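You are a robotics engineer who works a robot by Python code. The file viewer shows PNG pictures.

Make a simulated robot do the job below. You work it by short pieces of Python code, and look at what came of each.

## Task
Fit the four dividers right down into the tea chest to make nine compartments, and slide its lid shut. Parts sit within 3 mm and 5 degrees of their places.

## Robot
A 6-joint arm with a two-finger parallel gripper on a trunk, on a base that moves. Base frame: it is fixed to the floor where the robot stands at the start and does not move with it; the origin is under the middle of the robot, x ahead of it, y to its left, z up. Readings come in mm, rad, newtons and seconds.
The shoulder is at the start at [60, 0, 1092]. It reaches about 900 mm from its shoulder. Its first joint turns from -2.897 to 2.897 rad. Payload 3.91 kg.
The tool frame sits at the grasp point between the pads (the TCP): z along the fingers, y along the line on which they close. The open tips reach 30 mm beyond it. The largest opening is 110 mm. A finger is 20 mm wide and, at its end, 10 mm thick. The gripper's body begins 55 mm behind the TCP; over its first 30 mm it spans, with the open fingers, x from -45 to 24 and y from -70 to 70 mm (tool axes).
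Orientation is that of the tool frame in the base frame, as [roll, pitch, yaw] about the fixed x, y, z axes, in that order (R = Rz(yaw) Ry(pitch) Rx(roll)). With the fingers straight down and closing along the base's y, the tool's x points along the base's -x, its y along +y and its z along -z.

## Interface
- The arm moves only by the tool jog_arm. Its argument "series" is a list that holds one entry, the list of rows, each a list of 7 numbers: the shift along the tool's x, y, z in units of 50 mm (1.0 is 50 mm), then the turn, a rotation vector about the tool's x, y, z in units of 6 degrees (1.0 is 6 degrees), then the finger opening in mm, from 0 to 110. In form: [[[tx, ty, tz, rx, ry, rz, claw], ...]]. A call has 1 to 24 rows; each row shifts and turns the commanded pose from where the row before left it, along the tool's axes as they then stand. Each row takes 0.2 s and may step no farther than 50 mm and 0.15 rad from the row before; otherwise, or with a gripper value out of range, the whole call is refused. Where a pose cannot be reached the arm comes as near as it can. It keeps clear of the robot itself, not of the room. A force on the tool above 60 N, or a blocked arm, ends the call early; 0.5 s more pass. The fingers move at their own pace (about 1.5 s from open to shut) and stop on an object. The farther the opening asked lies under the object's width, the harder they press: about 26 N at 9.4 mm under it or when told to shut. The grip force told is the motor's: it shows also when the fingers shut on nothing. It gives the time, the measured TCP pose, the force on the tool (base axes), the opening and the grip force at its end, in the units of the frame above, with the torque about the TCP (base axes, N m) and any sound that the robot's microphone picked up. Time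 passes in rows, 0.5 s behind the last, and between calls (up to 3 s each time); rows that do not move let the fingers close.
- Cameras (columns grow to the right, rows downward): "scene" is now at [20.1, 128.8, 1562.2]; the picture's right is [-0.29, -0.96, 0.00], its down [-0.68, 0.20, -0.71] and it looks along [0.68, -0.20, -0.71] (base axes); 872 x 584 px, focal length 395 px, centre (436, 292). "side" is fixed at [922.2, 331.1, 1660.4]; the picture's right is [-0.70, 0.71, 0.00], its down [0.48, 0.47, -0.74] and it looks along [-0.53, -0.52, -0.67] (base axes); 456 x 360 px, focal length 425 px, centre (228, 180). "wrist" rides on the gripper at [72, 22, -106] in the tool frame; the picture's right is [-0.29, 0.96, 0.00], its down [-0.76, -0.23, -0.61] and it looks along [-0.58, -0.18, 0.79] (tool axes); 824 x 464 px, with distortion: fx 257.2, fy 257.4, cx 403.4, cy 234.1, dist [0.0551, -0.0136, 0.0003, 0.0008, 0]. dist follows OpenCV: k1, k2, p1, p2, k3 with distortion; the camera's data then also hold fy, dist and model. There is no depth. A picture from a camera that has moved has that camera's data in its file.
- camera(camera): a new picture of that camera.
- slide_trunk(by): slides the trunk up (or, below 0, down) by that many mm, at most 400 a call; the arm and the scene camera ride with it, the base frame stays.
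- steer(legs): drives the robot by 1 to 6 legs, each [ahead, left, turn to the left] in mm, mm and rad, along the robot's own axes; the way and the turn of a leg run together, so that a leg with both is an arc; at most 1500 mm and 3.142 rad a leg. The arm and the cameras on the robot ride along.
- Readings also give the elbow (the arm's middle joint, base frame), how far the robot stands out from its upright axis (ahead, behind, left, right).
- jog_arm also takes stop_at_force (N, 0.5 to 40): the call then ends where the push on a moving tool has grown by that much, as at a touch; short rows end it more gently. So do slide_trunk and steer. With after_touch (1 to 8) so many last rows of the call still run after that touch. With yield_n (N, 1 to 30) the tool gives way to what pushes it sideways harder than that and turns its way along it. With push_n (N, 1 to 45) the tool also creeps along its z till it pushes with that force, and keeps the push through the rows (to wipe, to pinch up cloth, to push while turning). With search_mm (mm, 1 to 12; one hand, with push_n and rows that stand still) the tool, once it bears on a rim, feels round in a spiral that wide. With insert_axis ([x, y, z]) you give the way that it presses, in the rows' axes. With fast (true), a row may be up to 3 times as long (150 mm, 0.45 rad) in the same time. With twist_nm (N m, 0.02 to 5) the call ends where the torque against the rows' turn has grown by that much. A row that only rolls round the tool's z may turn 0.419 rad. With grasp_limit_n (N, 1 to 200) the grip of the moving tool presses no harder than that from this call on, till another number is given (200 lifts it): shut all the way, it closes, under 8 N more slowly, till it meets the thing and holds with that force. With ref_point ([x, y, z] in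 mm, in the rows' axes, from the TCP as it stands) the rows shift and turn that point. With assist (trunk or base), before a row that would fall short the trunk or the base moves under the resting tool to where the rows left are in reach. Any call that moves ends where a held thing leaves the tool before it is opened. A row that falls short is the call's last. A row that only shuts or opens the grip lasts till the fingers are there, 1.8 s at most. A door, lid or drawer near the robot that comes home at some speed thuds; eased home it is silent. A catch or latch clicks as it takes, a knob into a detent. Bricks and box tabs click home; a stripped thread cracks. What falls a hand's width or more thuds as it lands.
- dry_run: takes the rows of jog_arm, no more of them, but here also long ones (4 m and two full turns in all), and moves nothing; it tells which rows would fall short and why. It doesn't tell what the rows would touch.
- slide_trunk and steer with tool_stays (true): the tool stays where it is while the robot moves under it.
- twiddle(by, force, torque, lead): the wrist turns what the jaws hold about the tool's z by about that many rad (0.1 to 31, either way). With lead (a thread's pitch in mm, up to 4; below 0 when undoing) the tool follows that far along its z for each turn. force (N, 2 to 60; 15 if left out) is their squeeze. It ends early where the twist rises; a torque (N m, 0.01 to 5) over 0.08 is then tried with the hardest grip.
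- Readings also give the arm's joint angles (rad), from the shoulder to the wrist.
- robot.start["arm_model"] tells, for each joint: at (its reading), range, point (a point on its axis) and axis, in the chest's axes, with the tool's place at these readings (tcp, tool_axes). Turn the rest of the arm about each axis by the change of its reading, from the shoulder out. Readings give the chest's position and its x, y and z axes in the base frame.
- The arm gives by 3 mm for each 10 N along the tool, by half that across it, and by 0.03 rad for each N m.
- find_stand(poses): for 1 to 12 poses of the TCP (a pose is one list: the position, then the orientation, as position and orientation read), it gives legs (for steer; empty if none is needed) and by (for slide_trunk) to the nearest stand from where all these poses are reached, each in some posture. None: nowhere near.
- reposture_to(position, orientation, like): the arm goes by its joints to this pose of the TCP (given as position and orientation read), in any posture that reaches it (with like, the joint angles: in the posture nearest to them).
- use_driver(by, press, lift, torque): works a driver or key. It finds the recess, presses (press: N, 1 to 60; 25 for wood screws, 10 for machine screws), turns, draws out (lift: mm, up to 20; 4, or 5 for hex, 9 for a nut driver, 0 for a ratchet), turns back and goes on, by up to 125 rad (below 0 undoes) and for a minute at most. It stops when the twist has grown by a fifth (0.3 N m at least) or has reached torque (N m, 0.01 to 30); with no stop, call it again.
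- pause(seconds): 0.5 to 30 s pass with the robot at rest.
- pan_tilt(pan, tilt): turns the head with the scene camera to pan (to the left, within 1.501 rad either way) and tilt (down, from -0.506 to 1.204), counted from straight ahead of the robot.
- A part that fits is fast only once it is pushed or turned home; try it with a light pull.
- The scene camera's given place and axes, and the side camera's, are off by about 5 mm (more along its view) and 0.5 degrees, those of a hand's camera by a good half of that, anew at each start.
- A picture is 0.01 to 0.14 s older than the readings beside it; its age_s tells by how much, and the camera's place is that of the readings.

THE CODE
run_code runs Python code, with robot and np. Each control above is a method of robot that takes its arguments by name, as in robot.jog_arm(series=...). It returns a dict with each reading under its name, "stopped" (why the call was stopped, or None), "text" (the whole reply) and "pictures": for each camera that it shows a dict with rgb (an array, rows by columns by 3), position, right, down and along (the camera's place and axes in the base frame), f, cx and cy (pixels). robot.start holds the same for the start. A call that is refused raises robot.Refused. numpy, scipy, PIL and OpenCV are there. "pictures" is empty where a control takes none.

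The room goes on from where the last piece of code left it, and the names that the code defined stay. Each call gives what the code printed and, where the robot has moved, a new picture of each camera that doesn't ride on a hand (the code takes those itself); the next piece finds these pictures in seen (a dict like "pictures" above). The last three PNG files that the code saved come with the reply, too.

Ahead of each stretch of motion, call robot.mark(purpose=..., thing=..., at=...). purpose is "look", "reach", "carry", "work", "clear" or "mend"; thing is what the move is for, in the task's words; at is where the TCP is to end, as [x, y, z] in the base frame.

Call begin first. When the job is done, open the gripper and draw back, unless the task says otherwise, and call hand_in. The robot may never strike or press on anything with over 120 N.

Request:
begin()

```text
The code runs in /workdir/runs/start0.
time_s: 0.0
position: [229.9, -244.0, 1274.5]
orientation: [3.141, 0.0, -3.14]
contact_force: [0.2, -0.3, 0.2]
ft_torque: [0.01, -0.02, -0.03]
finger_gap: 109.9
finger_force: 0.1
joint angles: [0.962, -0.023, 0.0, 1.431, 0.0, 1.733, -0.963]
elbow: [38.2, 29.7, 1456.2]
trunk travel left (down, up): [-532.0, 58.0]
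robot x, y, heading: [0.7, 1.7, -0.0]
stands out: [296.0, 296.0, 296.0, 314.0]
chest position: [-0.4, 0.0, 1091.3]
chest axes: [[1.0, 0.0, 0.0001], [0.0, 1.0, -0.0001], [-0.0001, 0.0001, 1.0]]
head pan, tilt: [-0.293, 0.785]
at 0 s; pictures: scene, side
```

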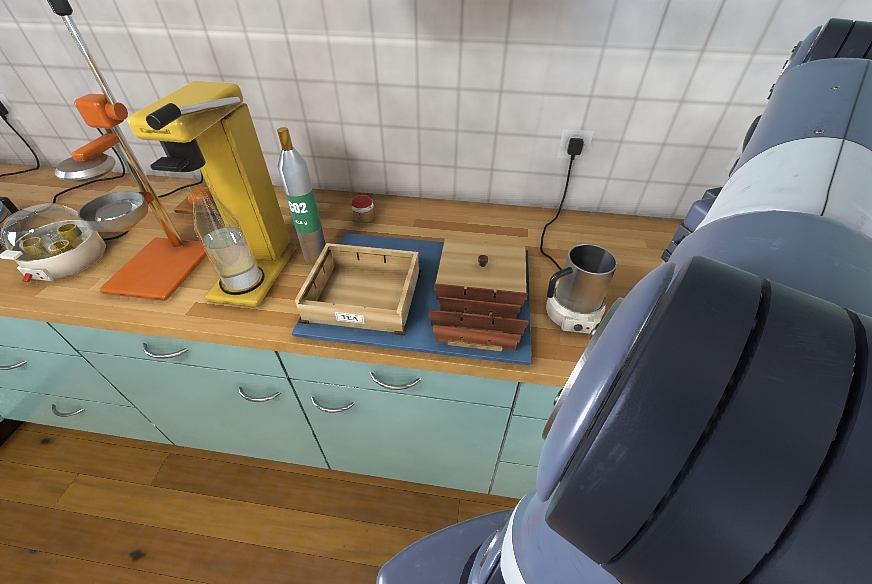

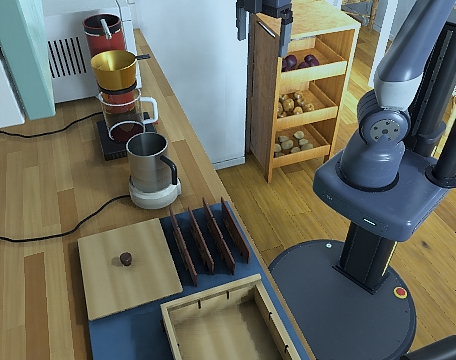

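```python
import cv2, json
from PIL import Image
s=robot.start
print(s.keys())
for k,v in s.items():
    if k not in('pictures','text'): print(k,v)
for k,p in s['pictures'].items():
    print(k,{a:(b if a!='rgb' else b.shape) for a,b in p.items()})
def crop(p,box,sc,name):
    im=p['rgb'] if isinstance(p,dict) else p
    x0,y0,x1,y1=box
    c=cv2.resize(np.ascontiguousarray(im[y0:y1,x0:x1]),None,fx=sc,fy=sc,interpolation=cv2.INTER_CUBIC)
    Image.fromarray(c).save(name)
crop(s['pictures']['scene'],(280,220,550,380),5,'a.png')
crop(s['pictures']['side'],(60,180,320,360),5,'b.png')
w=robot.camera(camera='wrist')
print(w['text'])
Image.fromarray(w['pictures']['wrist']['rgb']).save('c.png')
```

```text
dict_keys(['stopped', 'text', 'time_s', 'position', 'orientation', 'contact_force', 'ft_torque', 'finger_gap', 'finger_force', 'joint angles', 'elbow', 'trunk travel left (down, up)', 'robot x, y, heading', 'stands out', 'chest position', 'chest axes', 'head pan, tilt', 'pictures', 'arm_model'])
stopped None
time_s 0.0
position [229.9, -244.0, 1274.5]
orientation [3.141, 0.0, -3.14]
contact_force [0.2, -0.3, 0.2]
ft_torque [0.01, -0.02, -0.03]
finger_gap 109.9
finger_force 0.1
joint angles [0.962, -0.023, 0.0, 1.431, 0.0, 1.733, -0.963]
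elbow [38.2, 29.7, 1456.2]
trunk travel left (down, up) [-532.0, 58.0]
robot x, y, heading [0.7, 1.7, -0.0]
stands out [296.0, 296.0, 296.0, 314.0]
chest position [-0.4, 0.0, 1091.3]
chest axes [[1.0, 0.0, 0.0001], [0.0, 1.0, -0.0001], [-0.0001, 0.0001, 1.0]]
head pan, tilt [-0.293, 0.785]
arm_model {'at': [0.96185, -0.02339, 0.0, 1.43169, -0.00035, 1.73276, -0.96342], 'range': [[-2.86234, 2.86234], [-1.46608, 2.05949], [0.0, 0.0], [0.03491, 2.6529], [-2.86234, 2.86234], [-2.00713, 2.00713], [-3.00197, 3.00197]], 'point': [[60.1, -0.1, -165.5], [60.1, -0.1, 0.2], [58.6, 1.9, 109.3], [38.1, 31.4, 363.4], [101.5, -59.6, 351.1], [230.5, -244.6, 388.1], [230.5, -244.6, 318.1]], 'axis': [[-0.0001, 0.0001, -1.0], [0.8203, 0.572, 0.0], [0.0, 0.0, 0.0], [0.8203, 0.572, 0.0], [0.5645, -0.8095, 0.1616], [0.8203, 0.5719, -0.0003], [0.0, -0.0005, -1.0]], 'slides': [False, False, False, False, False, False, False], 'tcp': [230.5, -244.7, 183.1], 'tool_axes': [[-1.0, -0.0015, 0.0], [-0.0015, 1.0, -0.0005], [0.0, -0.0005, -1.0]]}
scene {'position': array([  20.1,  128.8, 1562.2]), 'right': array([-2.885e-01, -9.575e-01,  1.000e-04]), 'down': array([-0.6772,  0.204 , -0.707 ]), 'along': array([ 0.6769, -0.204 , -0.7072]), 'f': 395.1, 'cx': 436.0, 'cy': 292.0, 'age_s': 0.032, 'rgb': (584, 872, 3)}
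wrist {'position': array([ 157.8, -222.9, 1381.4]), 'right': array([ 0.2887,  0.9574, -0.001 ]), 'down': array([ 0.7593, -0.2283,  0.6095]), 'along': array([ 0.5833, -0.1767, -0.7928]), 'f': 257.2, 'cx': 403.4, 'cy': 234.1, 'fy': 257.4, 'dist': array([ 0.0551, -0.0136,  0.0003,  0.0008,  0.    ]), 'model': 'radial', 'age_s': 0.038, 'rgb': (464, 824, 3)}
side {'position': array([ 922.2,  331.1, 1660.4]), 'right': array([-0.7023,  0.7118,  0.    ]), 'down': array([ 0.4771,  0.4707, -0.7422]), 'along': array([-0.5283, -0.5213, -0.6702]), 'f': 424.9, 'cx': 228.0, 'cy': 180.0, 'age_s': 0.079, 'rgb': (360, 456, 3)}
taken
at 0 s; pictures: a.png, b.png, c.png
```

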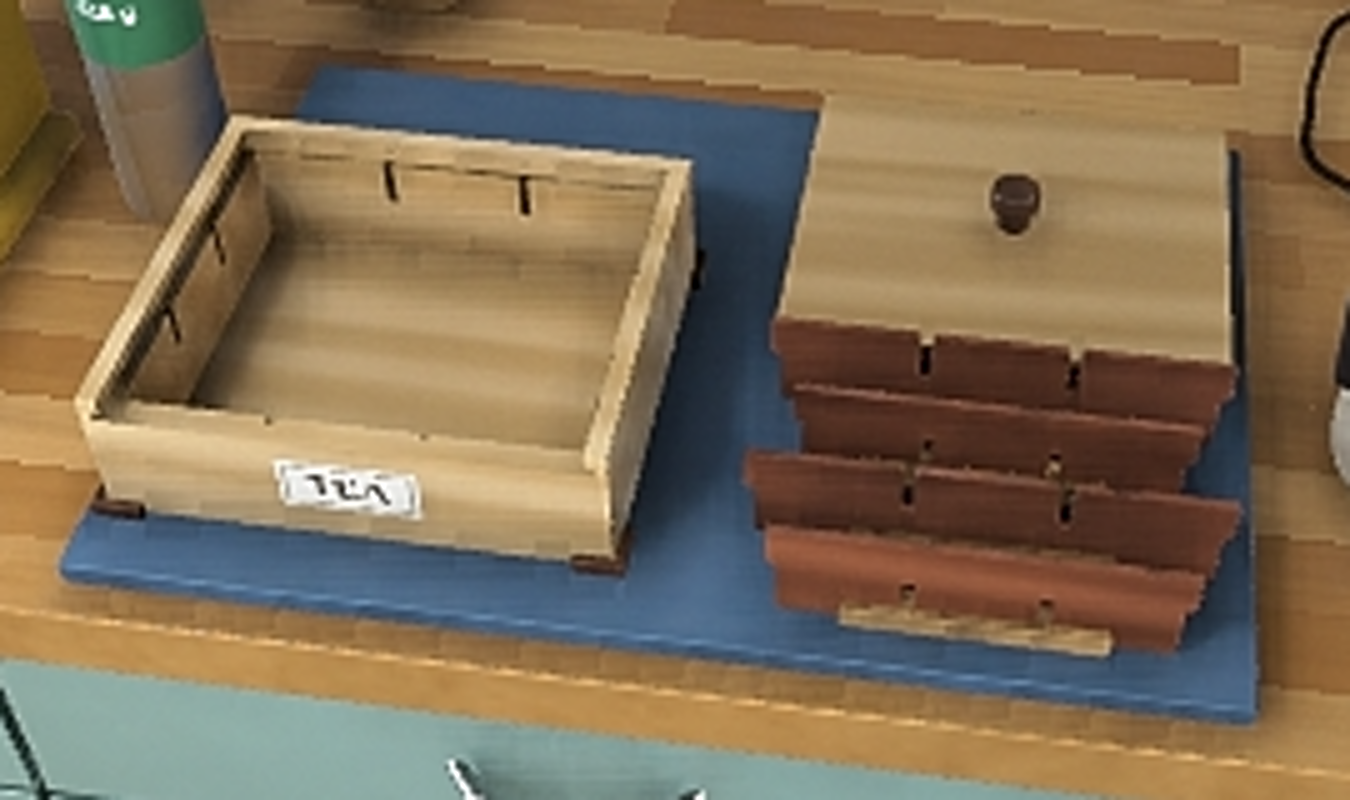

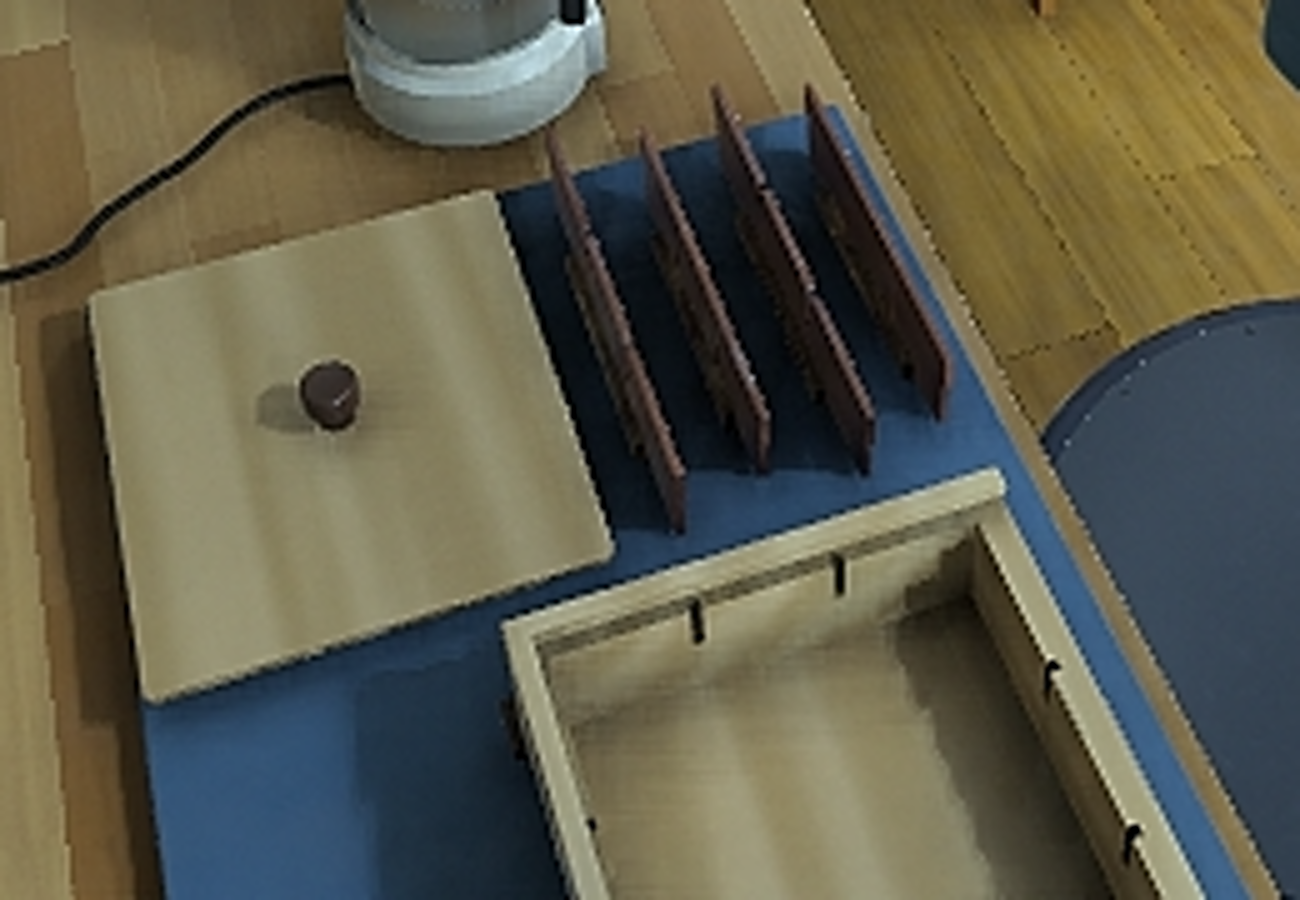

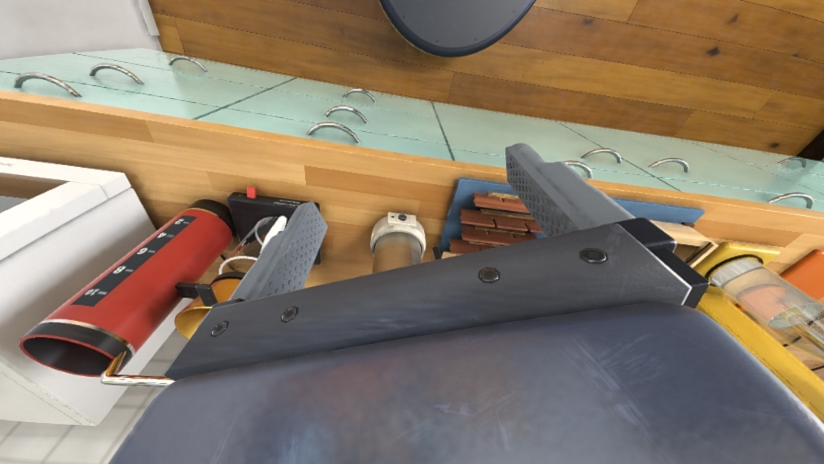

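```python
from scipy.spatial.transform import Rotation as Ro
from scipy.optimize import least_squares
np.set_printoptions(precision=2,suppress=True,linewidth=150)
def Kof(p): return np.array([[p['f'],0,p['cx']],[0,p.get('fy',p['f']),p['cy']],[0,0,1.]])
def Rc(p):
    M=np.array([p['right'],p['down'],p['along']],float)
    U,_,Vt=np.linalg.svd(M); return U@Vt
def ray(p,uv):
    d=np.array(p['dist'],float) if 'dist' in p else np.zeros(5)
    n=cv2.undistortPointsIter(np.array([[uv]],float),Kof(p),d,None,None,(3,100,1e-10))[0,0]
    v=Rc(p).T@np.array([n[0],n[1],1.]); return np.array(p['position'],float),v/np.linalg.norm(v)
def proj(p,X):
    X=np.atleast_2d(np.array(X,float)); c=(X-p['position'])@Rc(p).T
    d=np.array(p['dist'],float) if 'dist' in p else np.zeros(5)
    return cv2.projectPoints(c,np.zeros(3),np.zeros(3),Kof(p),d)[0][:,0]
def onz(p,uv,z):
    o,v=ray(p,uv); return o+v*(z-o[2])/v[2]
def tri(*obs):
    A=np.zeros((3,3));b=np.zeros(3);rs=[ray(p,uv) for p,uv in obs]
    for o,v in rs:
        M=np.eye(3)-np.outer(v,v);A+=M;b+=M@o
    X=np.linalg.solve(A,b)
    return X,[round(float(np.linalg.norm(np.cross(X-o,v))),1) for o,v in rs]
S0=s['pictures']['scene'];D0=s['pictures']['side'];W0=w['pictures']['wrist']
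sc=lambda x,y:(280+(x+.5)/5-.5,220+(y+.5)/5-.5)
sd=lambda x,y:(60+(x+.5)/5-.5,180+(y+.5)/5-.5)
pts={'chest BR top':((692,160),(503,624)),'chest FR top':((607,452),(998,467)),
'lid BL':((824,96),(148,700)),'lid BR':((1226,133),(90,297)),'knob top':((1016,188),(329,387)),
'd4 L':((775,317),(682,474)),'d4 R':((1235,367),(550,135)),
'd3 L':((794,385),(765,415)),'d3 R':((1205,430),(645,132)),
'd2 L':((746,453),(871,418)),'d2 R':((1241,505),(716,87)),
'd1 L':((765,527),(947,360)),'d1 R':((1205,576),(810,86)),
'mat FR':((1256,715),(836,105))}
for k,(a,b) in pts.items(): print(k,*tri((S0,sc(*a)),(D0,sd(*b))))
```

```text
chest BR top [712.08 -40.64 986.47] [5.1, 5.1]
chest FR top [540.13  40.64 991.36] [3.4, 3.4]
lid BL [ 808.68 -137.33  933.26] [7.0, 7.0]
lid BR [ 721.69 -325.92  932.31] [7.1, 7.1]
knob top [ 684.4  -193.01  956.47] [6.2, 6.2]
d4 L [616.98 -52.06 970.16] [4.9, 4.9]
d4 R [ 534.55 -232.36  967.24] [5.3, 5.3]
d3 L [575.06 -48.47 970.51] [5.6, 5.6]
d3 R [ 503.43 -203.03  968.25] [4.8, 4.8]
d2 L [545.24 -18.78 968.49] [5.4, 5.4]
d2 R [ 461.77 -199.59  969.21] [5.8, 5.8]
d1 L [503.79 -15.18 970.57] [6.0, 6.0]
d1 R [ 431.51 -168.81  970.72] [5.1, 5.1]
mat FR [ 397.18 -184.09  921.64] [6.9, 6.9]
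at 0 s; pictures: none, as the robot has not moved
```

```python
TH=np.radians(-25.0)
RW=Ro.from_euler('z',TH).as_matrix()   # work frame (u,v,z) -> base
B=lambda q:RW@np.array(q,float)
Wk=lambda X:np.array(X,float)@RW
def Rtool(yaw_deg): # tool x heading in work frame, fingers down
    return RW@Ro.from_euler('xyz',[np.pi,0,np.radians(yaw_deg)]).as_matrix()
def Rof(r): return Ro.from_euler('xyz',r['orientation']).as_matrix()
class St: pass
st=St(); st.p=np.array(s['position'],float); st.R=Rof(s); st.g=110.; st.last=s
def show(r):
    R=RW.T@Rof(r); e=Ro.from_matrix(R).as_euler('xyz',degrees=True)
    print('t',r['time_s'],'uvz',Wk(r['position']),'rpy',np.array([(e[0])%360-180,e[1],e[2]]),'F',Wk(r['contact_force']),'T',Wk(r['ft_torque']),'gap',r['finger_gap'],r['finger_force'],'stop',r['stopped'])
def rows_for(poses,p=None,R=None):
    p=st.p.copy() if p is None else p; R=st.R.copy() if R is None else R; rows=[]
    for P,Q,g in poses:
        t=R.T@(P-p)/50; rv=np.degrees(Ro.from_matrix(R.T@Q).as_rotvec())/6
        rows.append([float(x) for x in (*t,*rv,g)]); p,R=P,Q
    return rows
def path(pts,R1=None,g=None,step=35,rstep=0.11,n=None,rot_span=(0,1),g_span=(0,0.6),rad=40):
    # pts in work frame; rounded corners, eased speed
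    P=[st.p]+[B(q) for q in pts]; dense=[P[0]]
    for i in range(1,len(P)-1):
        a,b,c=P[i-1],P[i],P[i+1]; la,lc=np.linalg.norm(a-b),np.linalg.norm(c-b)
        A=b+(a-b)/la*min(rad,la/2); C=b+(c-b)/lc*min(rad,lc/2)
        for t in np.linspace(0,1,12): dense.append((1-t)**2*A+2*t*(1-t)*b+t*t*C)
    dense.append(P[-1]); dense=np.array(dense)
    L=np.r_[0,np.cumsum(np.linalg.norm(np.diff(dense,axis=0),axis=1)+1e-9)]
    R1=st.R if R1 is None else R1; g=st.g if g is None else g
    rv=Ro.from_matrix(st.R.T@R1).as_rotvec()
    if n is None: n=int(max(2,np.ceil(max(1.35*L[-1]/step,1.35*np.linalg.norm(rv)/rstep/(rot_span[1]-rot_span[0])))))
    wts=np.minimum(1,np.minimum(np.arange(n)+.7,n-np.arange(n)-.3)/max(1,n*0.27)); ss=np.cumsum(wts)/wts.sum()
    out=[]
    for x in ss:
        q=np.array([np.interp(x*L[-1],L,dense[:,k]) for k in range(3)])
        fr=np.clip((x-rot_span[0])/(rot_span[1]-rot_span[0]),0,1)
        out.append((q,st.R@Ro.from_rotvec(rv*fr).as_matrix(),g if x>=g_span[0] else st.g))
    return out
log=[]
def run(poses,**kw):
    rows=rows_for(poses)
    r=robot.jog_arm(series=[rows],**kw)
    st.p,st.R,st.g=poses[-1][0].copy(),poses[-1][1].copy(),poses[-1][2]; st.last=r
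    log.append((st.p.copy(),st.R.copy(),r))
    show(r)
    print('   err uvz',Wk(np.array(r['position'])-st.p),'rot err deg',Wk(np.degrees(Ro.from_matrix(Rof(r)@st.R.T).as_rotvec())))
    if r['stopped']:
        st.p=np.array(r['position'],float); st.R=Rof(r)
    return r
pics=[]
def snap(name='w.png',scale=2):
    r=robot.camera(camera='wrist'); p=dict(r['pictures']['wrist']); p['tcp']=np.array(st.last['position'],float); p['R']=Rof(st.last); p['gap']=st.last['finger_gap']; p['q']=st.last['joint angles']
    pics.append(p); crop(p,(0,0,824,464),scale,name); print('pic',len(pics)-1); return p
for k,(a,b) in pts.items(): print(k,Wk(tri((S0,sc(*a)),(D0,sd(*b)))[0]))
print('chest FL',Wk(onz(S0,sc(78,400),988)),'BL',Wk(onz(S0,sc(233,117),988)),'BR',Wk(onz(S0,sc(692,160),988)))
print('bottle',Wk(onz(S0,(315,257),918)),'wall',Wk(onz(S0,(500,204),918)),'frother',Wk(onz(S0,(575,315),918)))
for z in (1350,1400,1450): print('cab',Wk(onz(D0,(55,114),z)))
show(s)
ps=path([(480,70,1200)],Rtool(-125),g=110)
print(len(ps)); print(robot.dry_run(series=[rows_for(ps)])['text'])
for q,y in [((582,114,975),-90),((595,372,980),-90),((595,372,1100),-90),((567,372,1080),180),((702,114,965),180),((380,372,1010),180)]:
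    print(q,robot.dry_run(series=[rows_for([(B(q),Rtool(y),30)])])['text'])
```

```text
chest BR top [662.54 264.1  986.47]
chest FR top [472.35 265.1  991.36]
lid BL [790.96 217.3  933.26]
lid BR [791.81   9.62 932.31]
knob top [701.84 114.31 956.47]
d4 L [581.18 213.57 970.16]
d4 R [582.67  15.32 967.24]
d3 L [541.66 199.1  970.51]
d3 R [542.06  28.75 968.25]
d2 L [502.1  213.41 968.49]
d2 R [502.85  14.27 969.21]
d1 L [463.01 199.16 970.57]
d1 R [462.42  29.37 970.72]
mat FR [437.77   1.01 921.64]
chest FL [469.77 485.2  988.  ] BL [655.82 485.54 988.  ] BR [655.38 266.87 988.  ]
bottle [681.17 538.2  918.  ] wall [993.56  82.37 918.  ] frother [574.39 -92.48 918.  ]
cab [ 744.47  166.74 1350.  ]
cab [ 736.64  250.99 1400.  ]
cab [ 728.81  335.25 1450.  ]
t 0.0 uvz [ 311.48 -123.98 1274.5 ] rpy [  -0.03    0.   -154.91] F [ 0.31 -0.19  0.2 ] T [ 0.02 -0.01 -0.03] gap 109.9 0.1 stop None
11
every row is in reach
(582, 114, 975) every row is in reach
(595, 372, 980) every row is in reach
(595, 372, 1100) every row is in reach
(567, 372, 1080) every row is in reach
(702, 114, 965) every row is in reach
(380, 372, 1010) every row is in reach
at 0 s; pictures: scene, side
```

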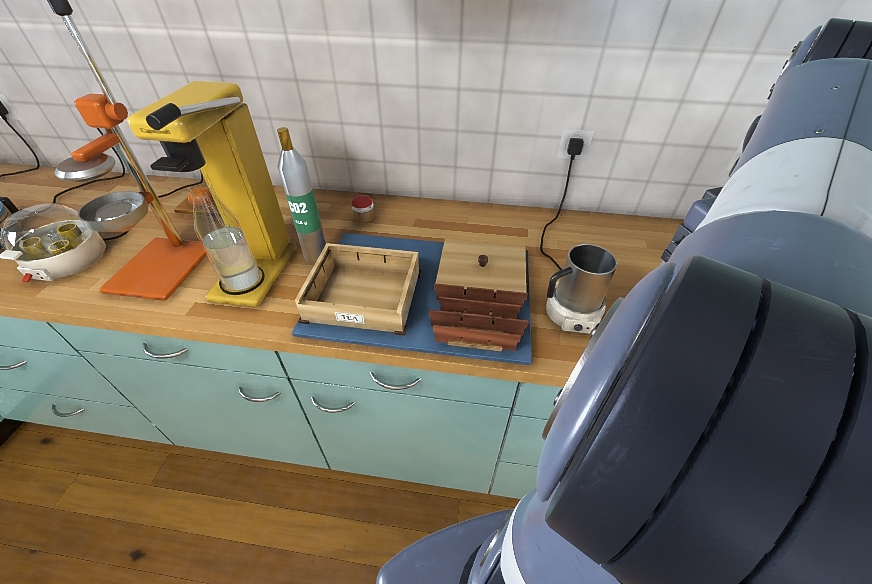

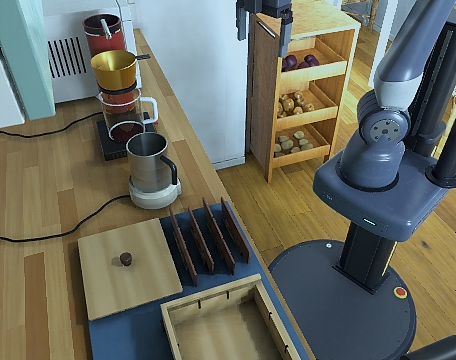

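```python
robot.mark(purpose='reach',thing='first long divider (slots up)',at=[float(x) for x in B((582,114,975))])
r=run(path([(530,100,1160)],Rtool(-115),g=110,step=42))
p=snap()
```

```text
t 2.9 uvz [ 531.81  101.79 1159.8 ] rpy [  -0.03    0.11 -115.03] F [ 0.54  0.03 -0.6 ] T [0.01 0.03 0.02] gap 109.9 0.1 stop None
   err uvz [ 1.81  1.79 -0.2 ] rot err deg [ 0.12 -0.02 -0.03]
pic 0
at 3 s; pictures: scene, side, w.png
```

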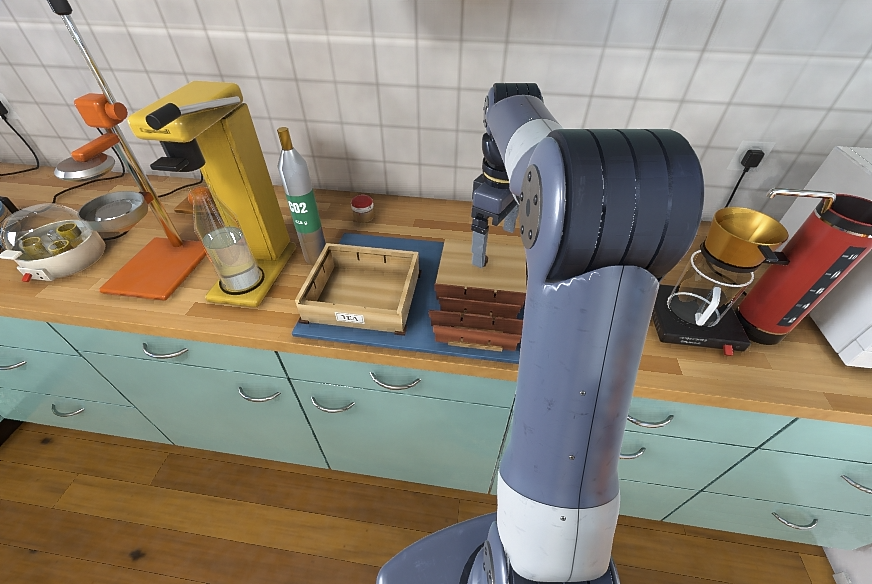

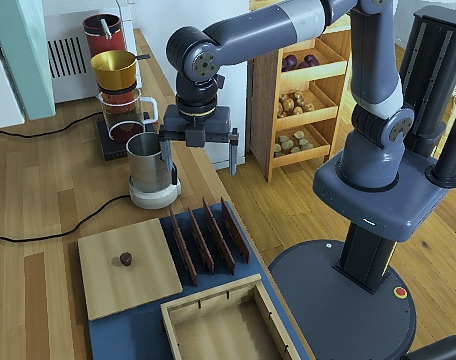

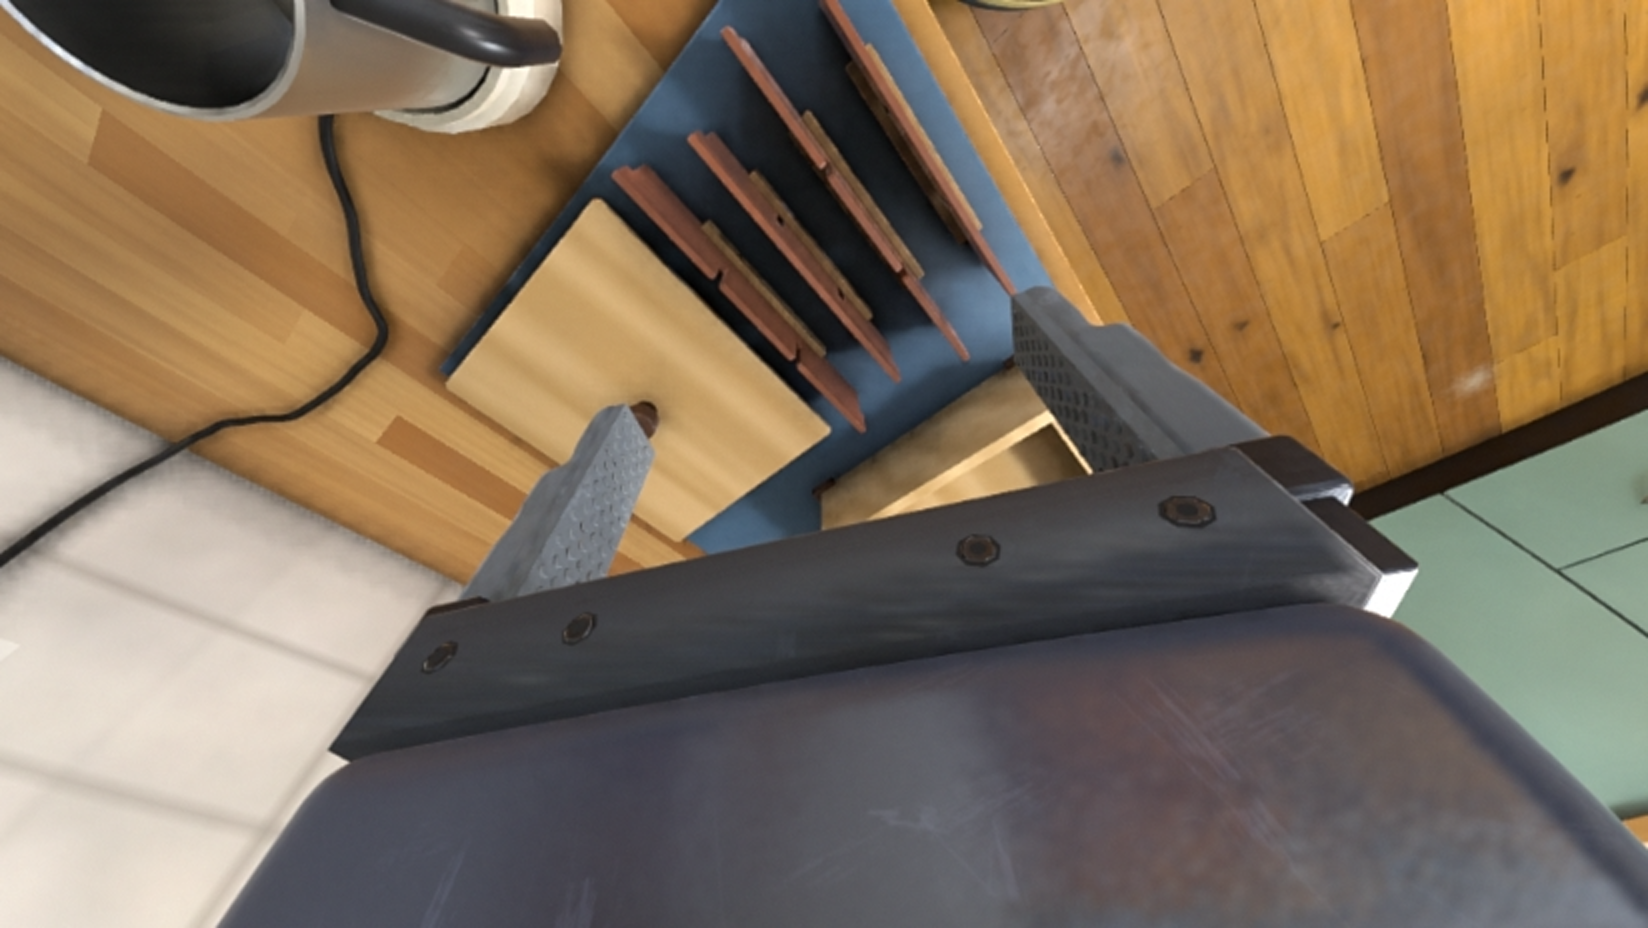

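```python
print(r['text'])
rr=robot.camera(camera='wrist'); print(rr.keys())
for q in (W0,p,rr['pictures']['wrist']): print({a:b for a,b in q.items() if a in('position','right','down','along','age_s')})
np.set_printoptions(precision=4)
print(Rof(s).T@(W0['position']-s['position']), Rc(W0)@Rof(s))
print(p['R'].T@(p['position']-p['tcp']), Rc(p)@p['R'])
np.set_printoptions(precision=2)
h=lambda x,y:((x+.5)/2-.5,(y+.5)/2-.5)
for k,uv in {'d4 R':(615,174),'d4 L':(863,430),'d3 R':(692,136),'d3 L':(898,380),'d2 R':(725,31),'d2 L':(967,359),'lid BR':(446,385),'lid BL':(678,542)}.items():
    a,b=pts[k]
    X,e=tri((S0,sc(*a)),(p,h(*uv))); X2,e2=tri((D0,sd(*b)),(p,h(*uv)))
    print(k,Wk(X),e,Wk(X2),e2,Wk(onz(p,h(*uv),969)))
crop(p,(290,0,530,260),5,'a.png')
```

```text
time_s: 2.9
position: [525.0, -132.5, 1159.8]
orientation: [3.141, 0.002, -2.444]
contact_force: [0.5, -0.2, -0.6]
ft_torque: [0.02, 0.02, 0.02]
finger_gap: 109.9
finger_force: 0.1
joint angles: [0.281, 0.506, 0.0, 1.152, 0.0, 1.484, -0.979]
elbow: [204.7, -41.6, 1423.8]
joints allow a turn about the tool's z of: [3.84, -1.92]
trunk travel left (down, up): [-532.0, 58.0]
robot x, y, heading: [0.7, 1.7, -0.0]
stands out: [579.0, 296.0, 296.0, 296.0]
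chest position: [0.4, 1.0, 1091.1]
chest axes: [[1.0, 0.0, -0.0007], [0.0, 1.0, -0.0002], [0.0007, 0.0002, 1.0]]
head pan, tilt: [-0.293, 0.785]
dict_keys(['stopped', 'text', 'taken', 'pictures'])
{'position': array([ 157.8, -222.9, 1381.4]), 'right': array([ 0.29,  0.96, -0.  ]), 'down': array([ 0.76, -0.23,  0.61]), 'along': array([ 0.58, -0.18, -0.79]), 'age_s': 0.038}
{'position': array([ 455.2, -162.7, 1267.1]), 'right': array([-0.39,  0.92,  0.  ]), 'down': array([0.73, 0.31, 0.61]), 'along': array([ 0.56,  0.24, -0.79]), 'age_s': 0.013}
{'position': array([ 455.2, -162.7, 1267.1]), 'right': array([-0.39,  0.92,  0.  ]), 'down': array([0.73, 0.31, 0.61]), 'along': array([ 0.56,  0.24, -0.79]), 'age_s': 0.013}
[  72.0663   21.2782 -106.8874] [[-0.2902  0.957   0.0016]
 [-0.7589 -0.2291 -0.6096]
 [-0.583  -0.1781  0.7927]]
[  72.679    21.7564 -107.4327] [[-0.2879  0.9577  0.0009]
 [-0.761  -0.2282 -0.6073]
 [-0.5813 -0.1755  0.7945]]
d4 R [585.26  14.94 959.16] [3.1, 3.1] [583.43  11.99 969.12] [1.9, 1.9] [581.71  12.93 969.  ]
d4 L [583.93 218.45 963.56] [0.7, 0.7] [582.44 212.31 974.52] [1.9, 1.9] [582.51 216.05 969.  ]
d3 R [542.11  29.66 962.98] [2.0, 2.0] [542.4   27.15 971.24] [2.3, 2.3] [540.66  28.02 969.  ]
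d3 L [543.42 203.86 963.24] [0.1, 0.1] [543.06 197.09 974.8 ] [2.1, 2.1] [542.21 200.79 969.  ]
d2 R [501.49  15.37 964.54] [2.6, 2.6] [503.34  12.69 973.49] [2.8, 2.8] [500.99  13.27 969.  ]
d2 L [501.69 218.75 964.77] [1.2, 1.2] [503.88 213.18 975.26] [2.5, 2.5] [501.92 217.58 969.  ]
lid BR [828.72   6.47 896.59] [2.2, 2.2] [793.35   7.29 936.55] [2.2, 2.2] [760.41  12.24 969.  ]
lid BL [807.2  225.72 917.81] [3.0, 3.0] [792.26 216.09 939.94] [2.1, 2.1] [762.44 201.41 969.  ]
at 3 s; pictures: a.png
```

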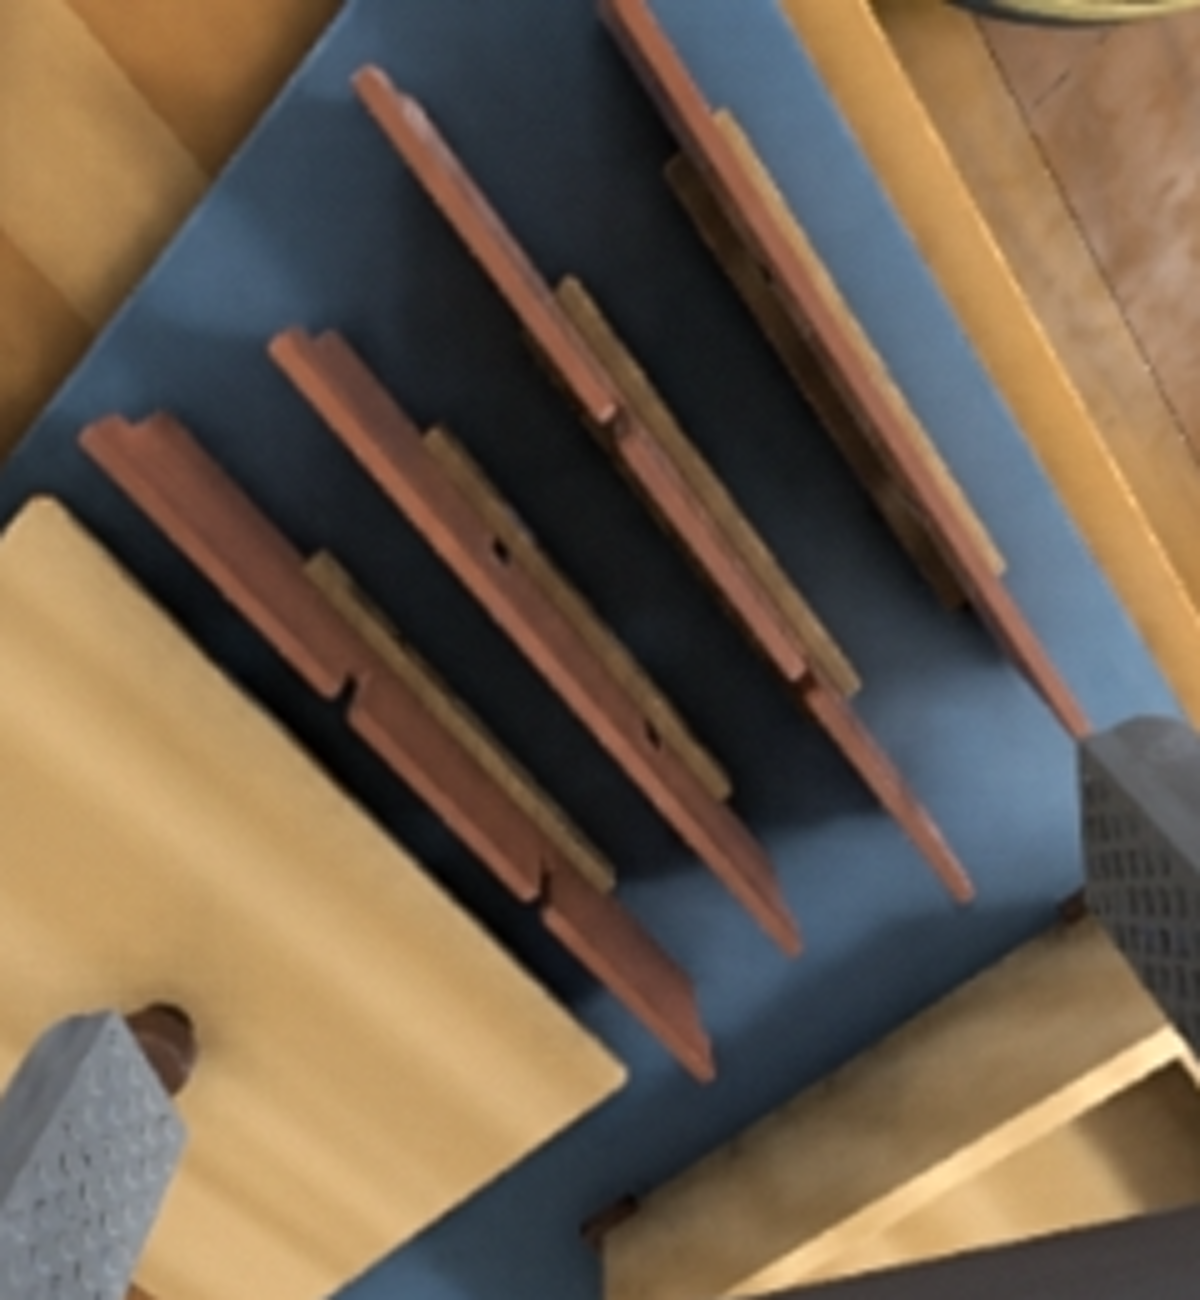

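```python
r=run(path([(581,113,1085)],Rtool(-90),g=32,step=32))
p=snap()
def he(p):
    np.set_printoptions(precision=4)
    print(p['R'].T@(p['position']-p['tcp']), Ro.from_matrix(p['R'].T@Rc(p).T).as_euler('xyz',degrees=True))
    np.set_printoptions(precision=2)
for q in pics: he(q)
print(r['text'])
```

```text
t 5.2 uvz [ 580.24  112.68 1085.8 ] rpy [ -0.03  -0.17 -89.99] F [-0.4   0.15  0.6 ] T [-0.04  0.04 -0.01] gap 31.7 0.1 stop None
   err uvz [-0.76 -0.32  0.8 ] rot err deg [-0.17  0.03  0.01]
pic 1
[  72.679    21.7564 -107.4327] [-37.392   -0.0532 106.7294]
[  73.7      20.9123 -106.567 ] [-37.3848   0.0876 106.8849]
time_s: 5.2
position: [573.5, -143.1, 1085.8]
orientation: [3.141, -0.003, -2.007]
contact_force: [-0.3, 0.3, 0.6]
ft_torque: [-0.02, 0.05, -0.01]
finger_gap: 31.7
finger_force: 0.1
joint angles: [0.272, 0.696, 0.0, 1.084, -0.002, 1.363, -1.407]
elbow: [262.5, -55.0, 1391.4]
joints allow a turn about the tool's z of: [4.363, -1.571]
trunk travel left (down, up): [-532.0, 58.0]
robot x, y, heading: [0.7, 1.7, -0.0]
stands out: [635.0, 296.0, 296.0, 296.0]
chest position: [0.6, 0.9, 1091.1]
chest axes: [[1.0, 0.0, -0.0009], [0.0, 1.0, -0.0001], [0.0009, 0.0001, 1.0]]
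head pan, tilt: [-0.293, 0.785]
at 5 s; pictures: scene, side, w.png
```

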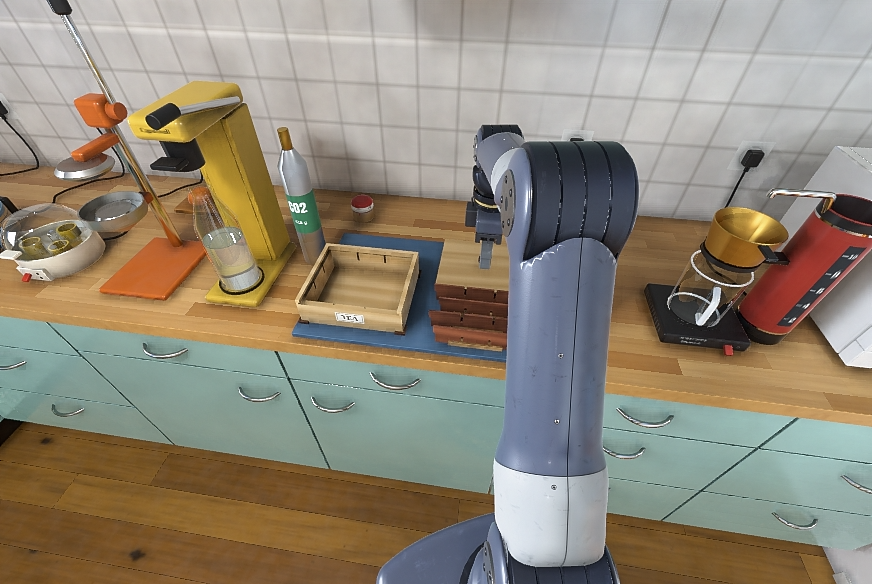

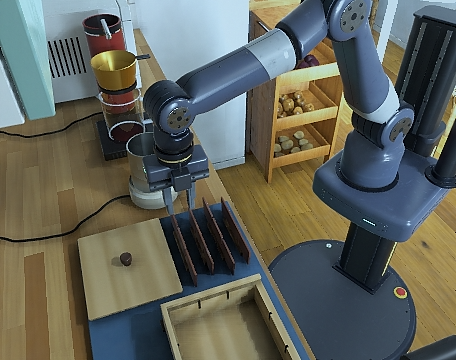

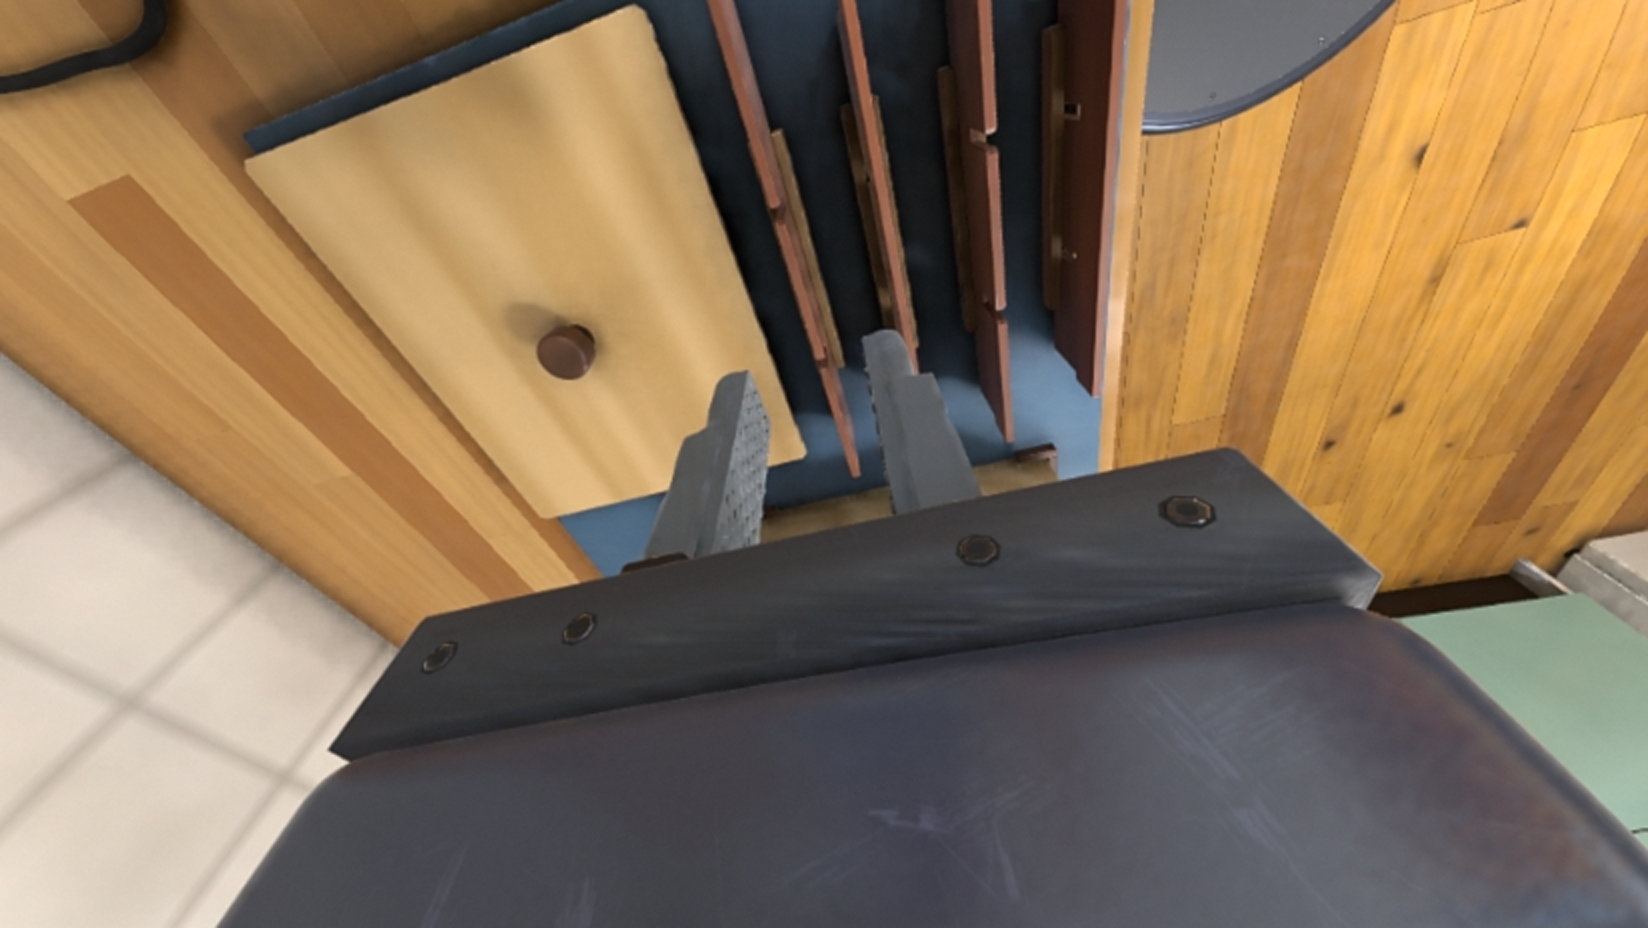

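```python
def ortho(p,z,ur,vr,res=0.25,grid=10,gain=1.0,lab=True):
    # picture: right = -v, up = +u
    us=np.arange(ur[1],ur[0],-res); vs=np.arange(vr[1],vr[0],-res)
    V,U=np.meshgrid(vs,us); X=np.stack([U,V,np.full_like(U,z)],-1).reshape(-1,3)@RW.T
    uv=fproj(p,X).reshape(len(us),len(vs),2).astype(np.float32)
    im=cv2.remap(np.ascontiguousarray(p['rgb']),uv[...,0],uv[...,1],cv2.INTER_CUBIC)
    if gain!=1: im=(255*(im/255.)**(1/gain)).astype(np.uint8)
    if grid:
        o=im.copy()
        for u in np.arange(np.ceil(ur[0]/grid)*grid,ur[1],grid):
            y=int(round((ur[1]-u)/res)); cv2.line(o,(0,y),(o.shape[1],y),(0,255,255),1)
        for v in np.arange(np.ceil(vr[0]/grid)*grid,vr[1],grid):
            x=int(round((vr[1]-v)/res)); cv2.line(o,(x,0),(x,o.shape[0]),(0,255,255),1)
        im=cv2.addWeighted(im,.75,o,.25,0)
        for u in np.arange(np.ceil(ur[0]/grid)*grid,ur[1],grid):
            cv2.putText(im,'%d'%u,(0,int((ur[1]-u)/res)+4),0,.4,(255,255,255),1)
        for v in np.arange(np.ceil(vr[0]/grid)*grid,vr[1],grid):
            cv2.putText(im,'%d'%v,(int((vr[1]-v)/res)-12,10),0,.4,(255,255,255),1)
    return im
def fproj(p,X):
    c=(np.atleast_2d(X)-p['position'])@Rc(p).T
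    x=c[:,0]/c[:,2];y=c[:,1]/c[:,2]
    if 'dist' in p:
        k1,k2,p1,p2,k3=p['dist']; r2=np.minimum(x*x+y*y,4.0); f=1+k1*r2+k2*r2*r2
        x,y=x*f+2*p1*x*y+p2*(r2+2*x*x),y*f+p1*(r2+2*y*y)+2*p2*x*y
    return np.stack([p['f']*x+p['cx'],p.get('fy',p['f'])*y+p['cy']],-1)
sv=lambda im,n:Image.fromarray(im).save(n)
sv(np.vstack([ortho(q,968,(490,600),(0,230),res=0.16,gain=1.3) for q in pics]),'a.png')
c5=lambda x,y:(290+(x+.5)/5-.5,(y+.5)/5-.5)
for k,a,b in [('d4L',c5(708,1080),h(856,476)),('d2L',c5(967,901),h(1010,441)),('d4 slotR',c5(340,702),h(777,214)),('d4 slotL',c5(540,904),h(821,363)),('d2 slotR',c5(613,427),h(992,142)),('d2 slotL',c5(803,685),h(1002,315)),('lidFL',c5(628,1077),h(807,456)),('lidFR',c5(42,490),h(640,2)),('lidBR',h(445,384),h(242,162)),('matBR',h(440,369),h(243,134))]:
    X,e=tri((pics[0],a),(pics[1],b)); print(k,Wk(X),e)
AM=s['arm_model']
def fk(r):
    q=np.array(r['joint angles'])-AM['at']; R=np.eye(3); t=np.zeros(3)
    for i in range(7):
        a=np.array(AM['axis'][i],float)
        if np.linalg.norm(a)<.5: continue
        Ri=Ro.from_rotvec(a/np.linalg.norm(a)*q[i]).as_matrix(); P=np.array(AM['point'][i])
        t=t+R@(P-Ri@P); R=R@Ri
    C=np.array(r['chest axes']).T
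    return np.array(r['chest position'])+C@(R@AM['tcp']+t), C@R@np.array(AM['tool_axes']).T
HT=np.array([72.4,21.6,-106.4]); HR=Ro.from_euler('xyz',[-37.45,0,106.8],degrees=True).as_matrix()
def camtcp(p):
    R=Rc(p).T@HR.T; return p['position']-R@HT,R
def pr(P,R):
    e=Ro.from_matrix(RW.T@R).as_euler('xyz',degrees=True); return str(Wk(P))+str(np.array([(e[0])%360-180,e[1],e[2]]))
for q,r_ in zip([W0]+pics,[s]+[l[2] for l in log]):
    print('cam',pr(*camtcp(q)),'fk',pr(*fk(r_)),'read',pr(r_['position'],Rof(r_)))
```

```text
d4L [585.34 220.53 962.11] [0.6, 0.6]
d2L [502.15 218.2  966.77] [1.1, 1.1]
d4 slotR [584.21  80.15 963.97] [1.2, 1.2]
d4 slotL [585.91 150.48 957.01] [1.0, 1.0]
d2 slotR [501.71  80.07 969.88] [1.1, 1.1]
d2 slotL [502.04 146.48 969.21] [1.1, 1.1]
lidFL [615.15 222.76 927.7 ] [0.6, 0.6]
lidFR [613.7    5.58 926.75] [2.2, 2.2]
lidBR [ 722.8    15.23 1011.65] [2.1, 2.1]
matBR [739.11   5.79 985.88] [2.0, 2.0]
cam [ 312.16 -124.36 1275.13][   0.08    0.08 -154.98] fk [ 312.07 -124.57 1274.56][   0.03    0.02 -154.94] read [ 311.48 -123.98 1274.5 ][  -0.03    0.   -154.91]
cam [ 531.48  101.52 1160.76][   0.      0.04 -114.96] fk [ 530.95  100.93 1159.65][  -0.05   -0.05 -115.01] read [ 531.81  101.79 1159.8 ][  -0.03    0.11 -115.03]
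cam [ 580.85  111.28 1085.89][ -0.14  -0.21 -90.08] fk [ 580.12  113.02 1085.14][ -0.11  -0.14 -89.95] read [ 580.24  112.68 1085.8 ][ -0.03  -0.17 -89.99]
at 5 s; pictures: a.png
```

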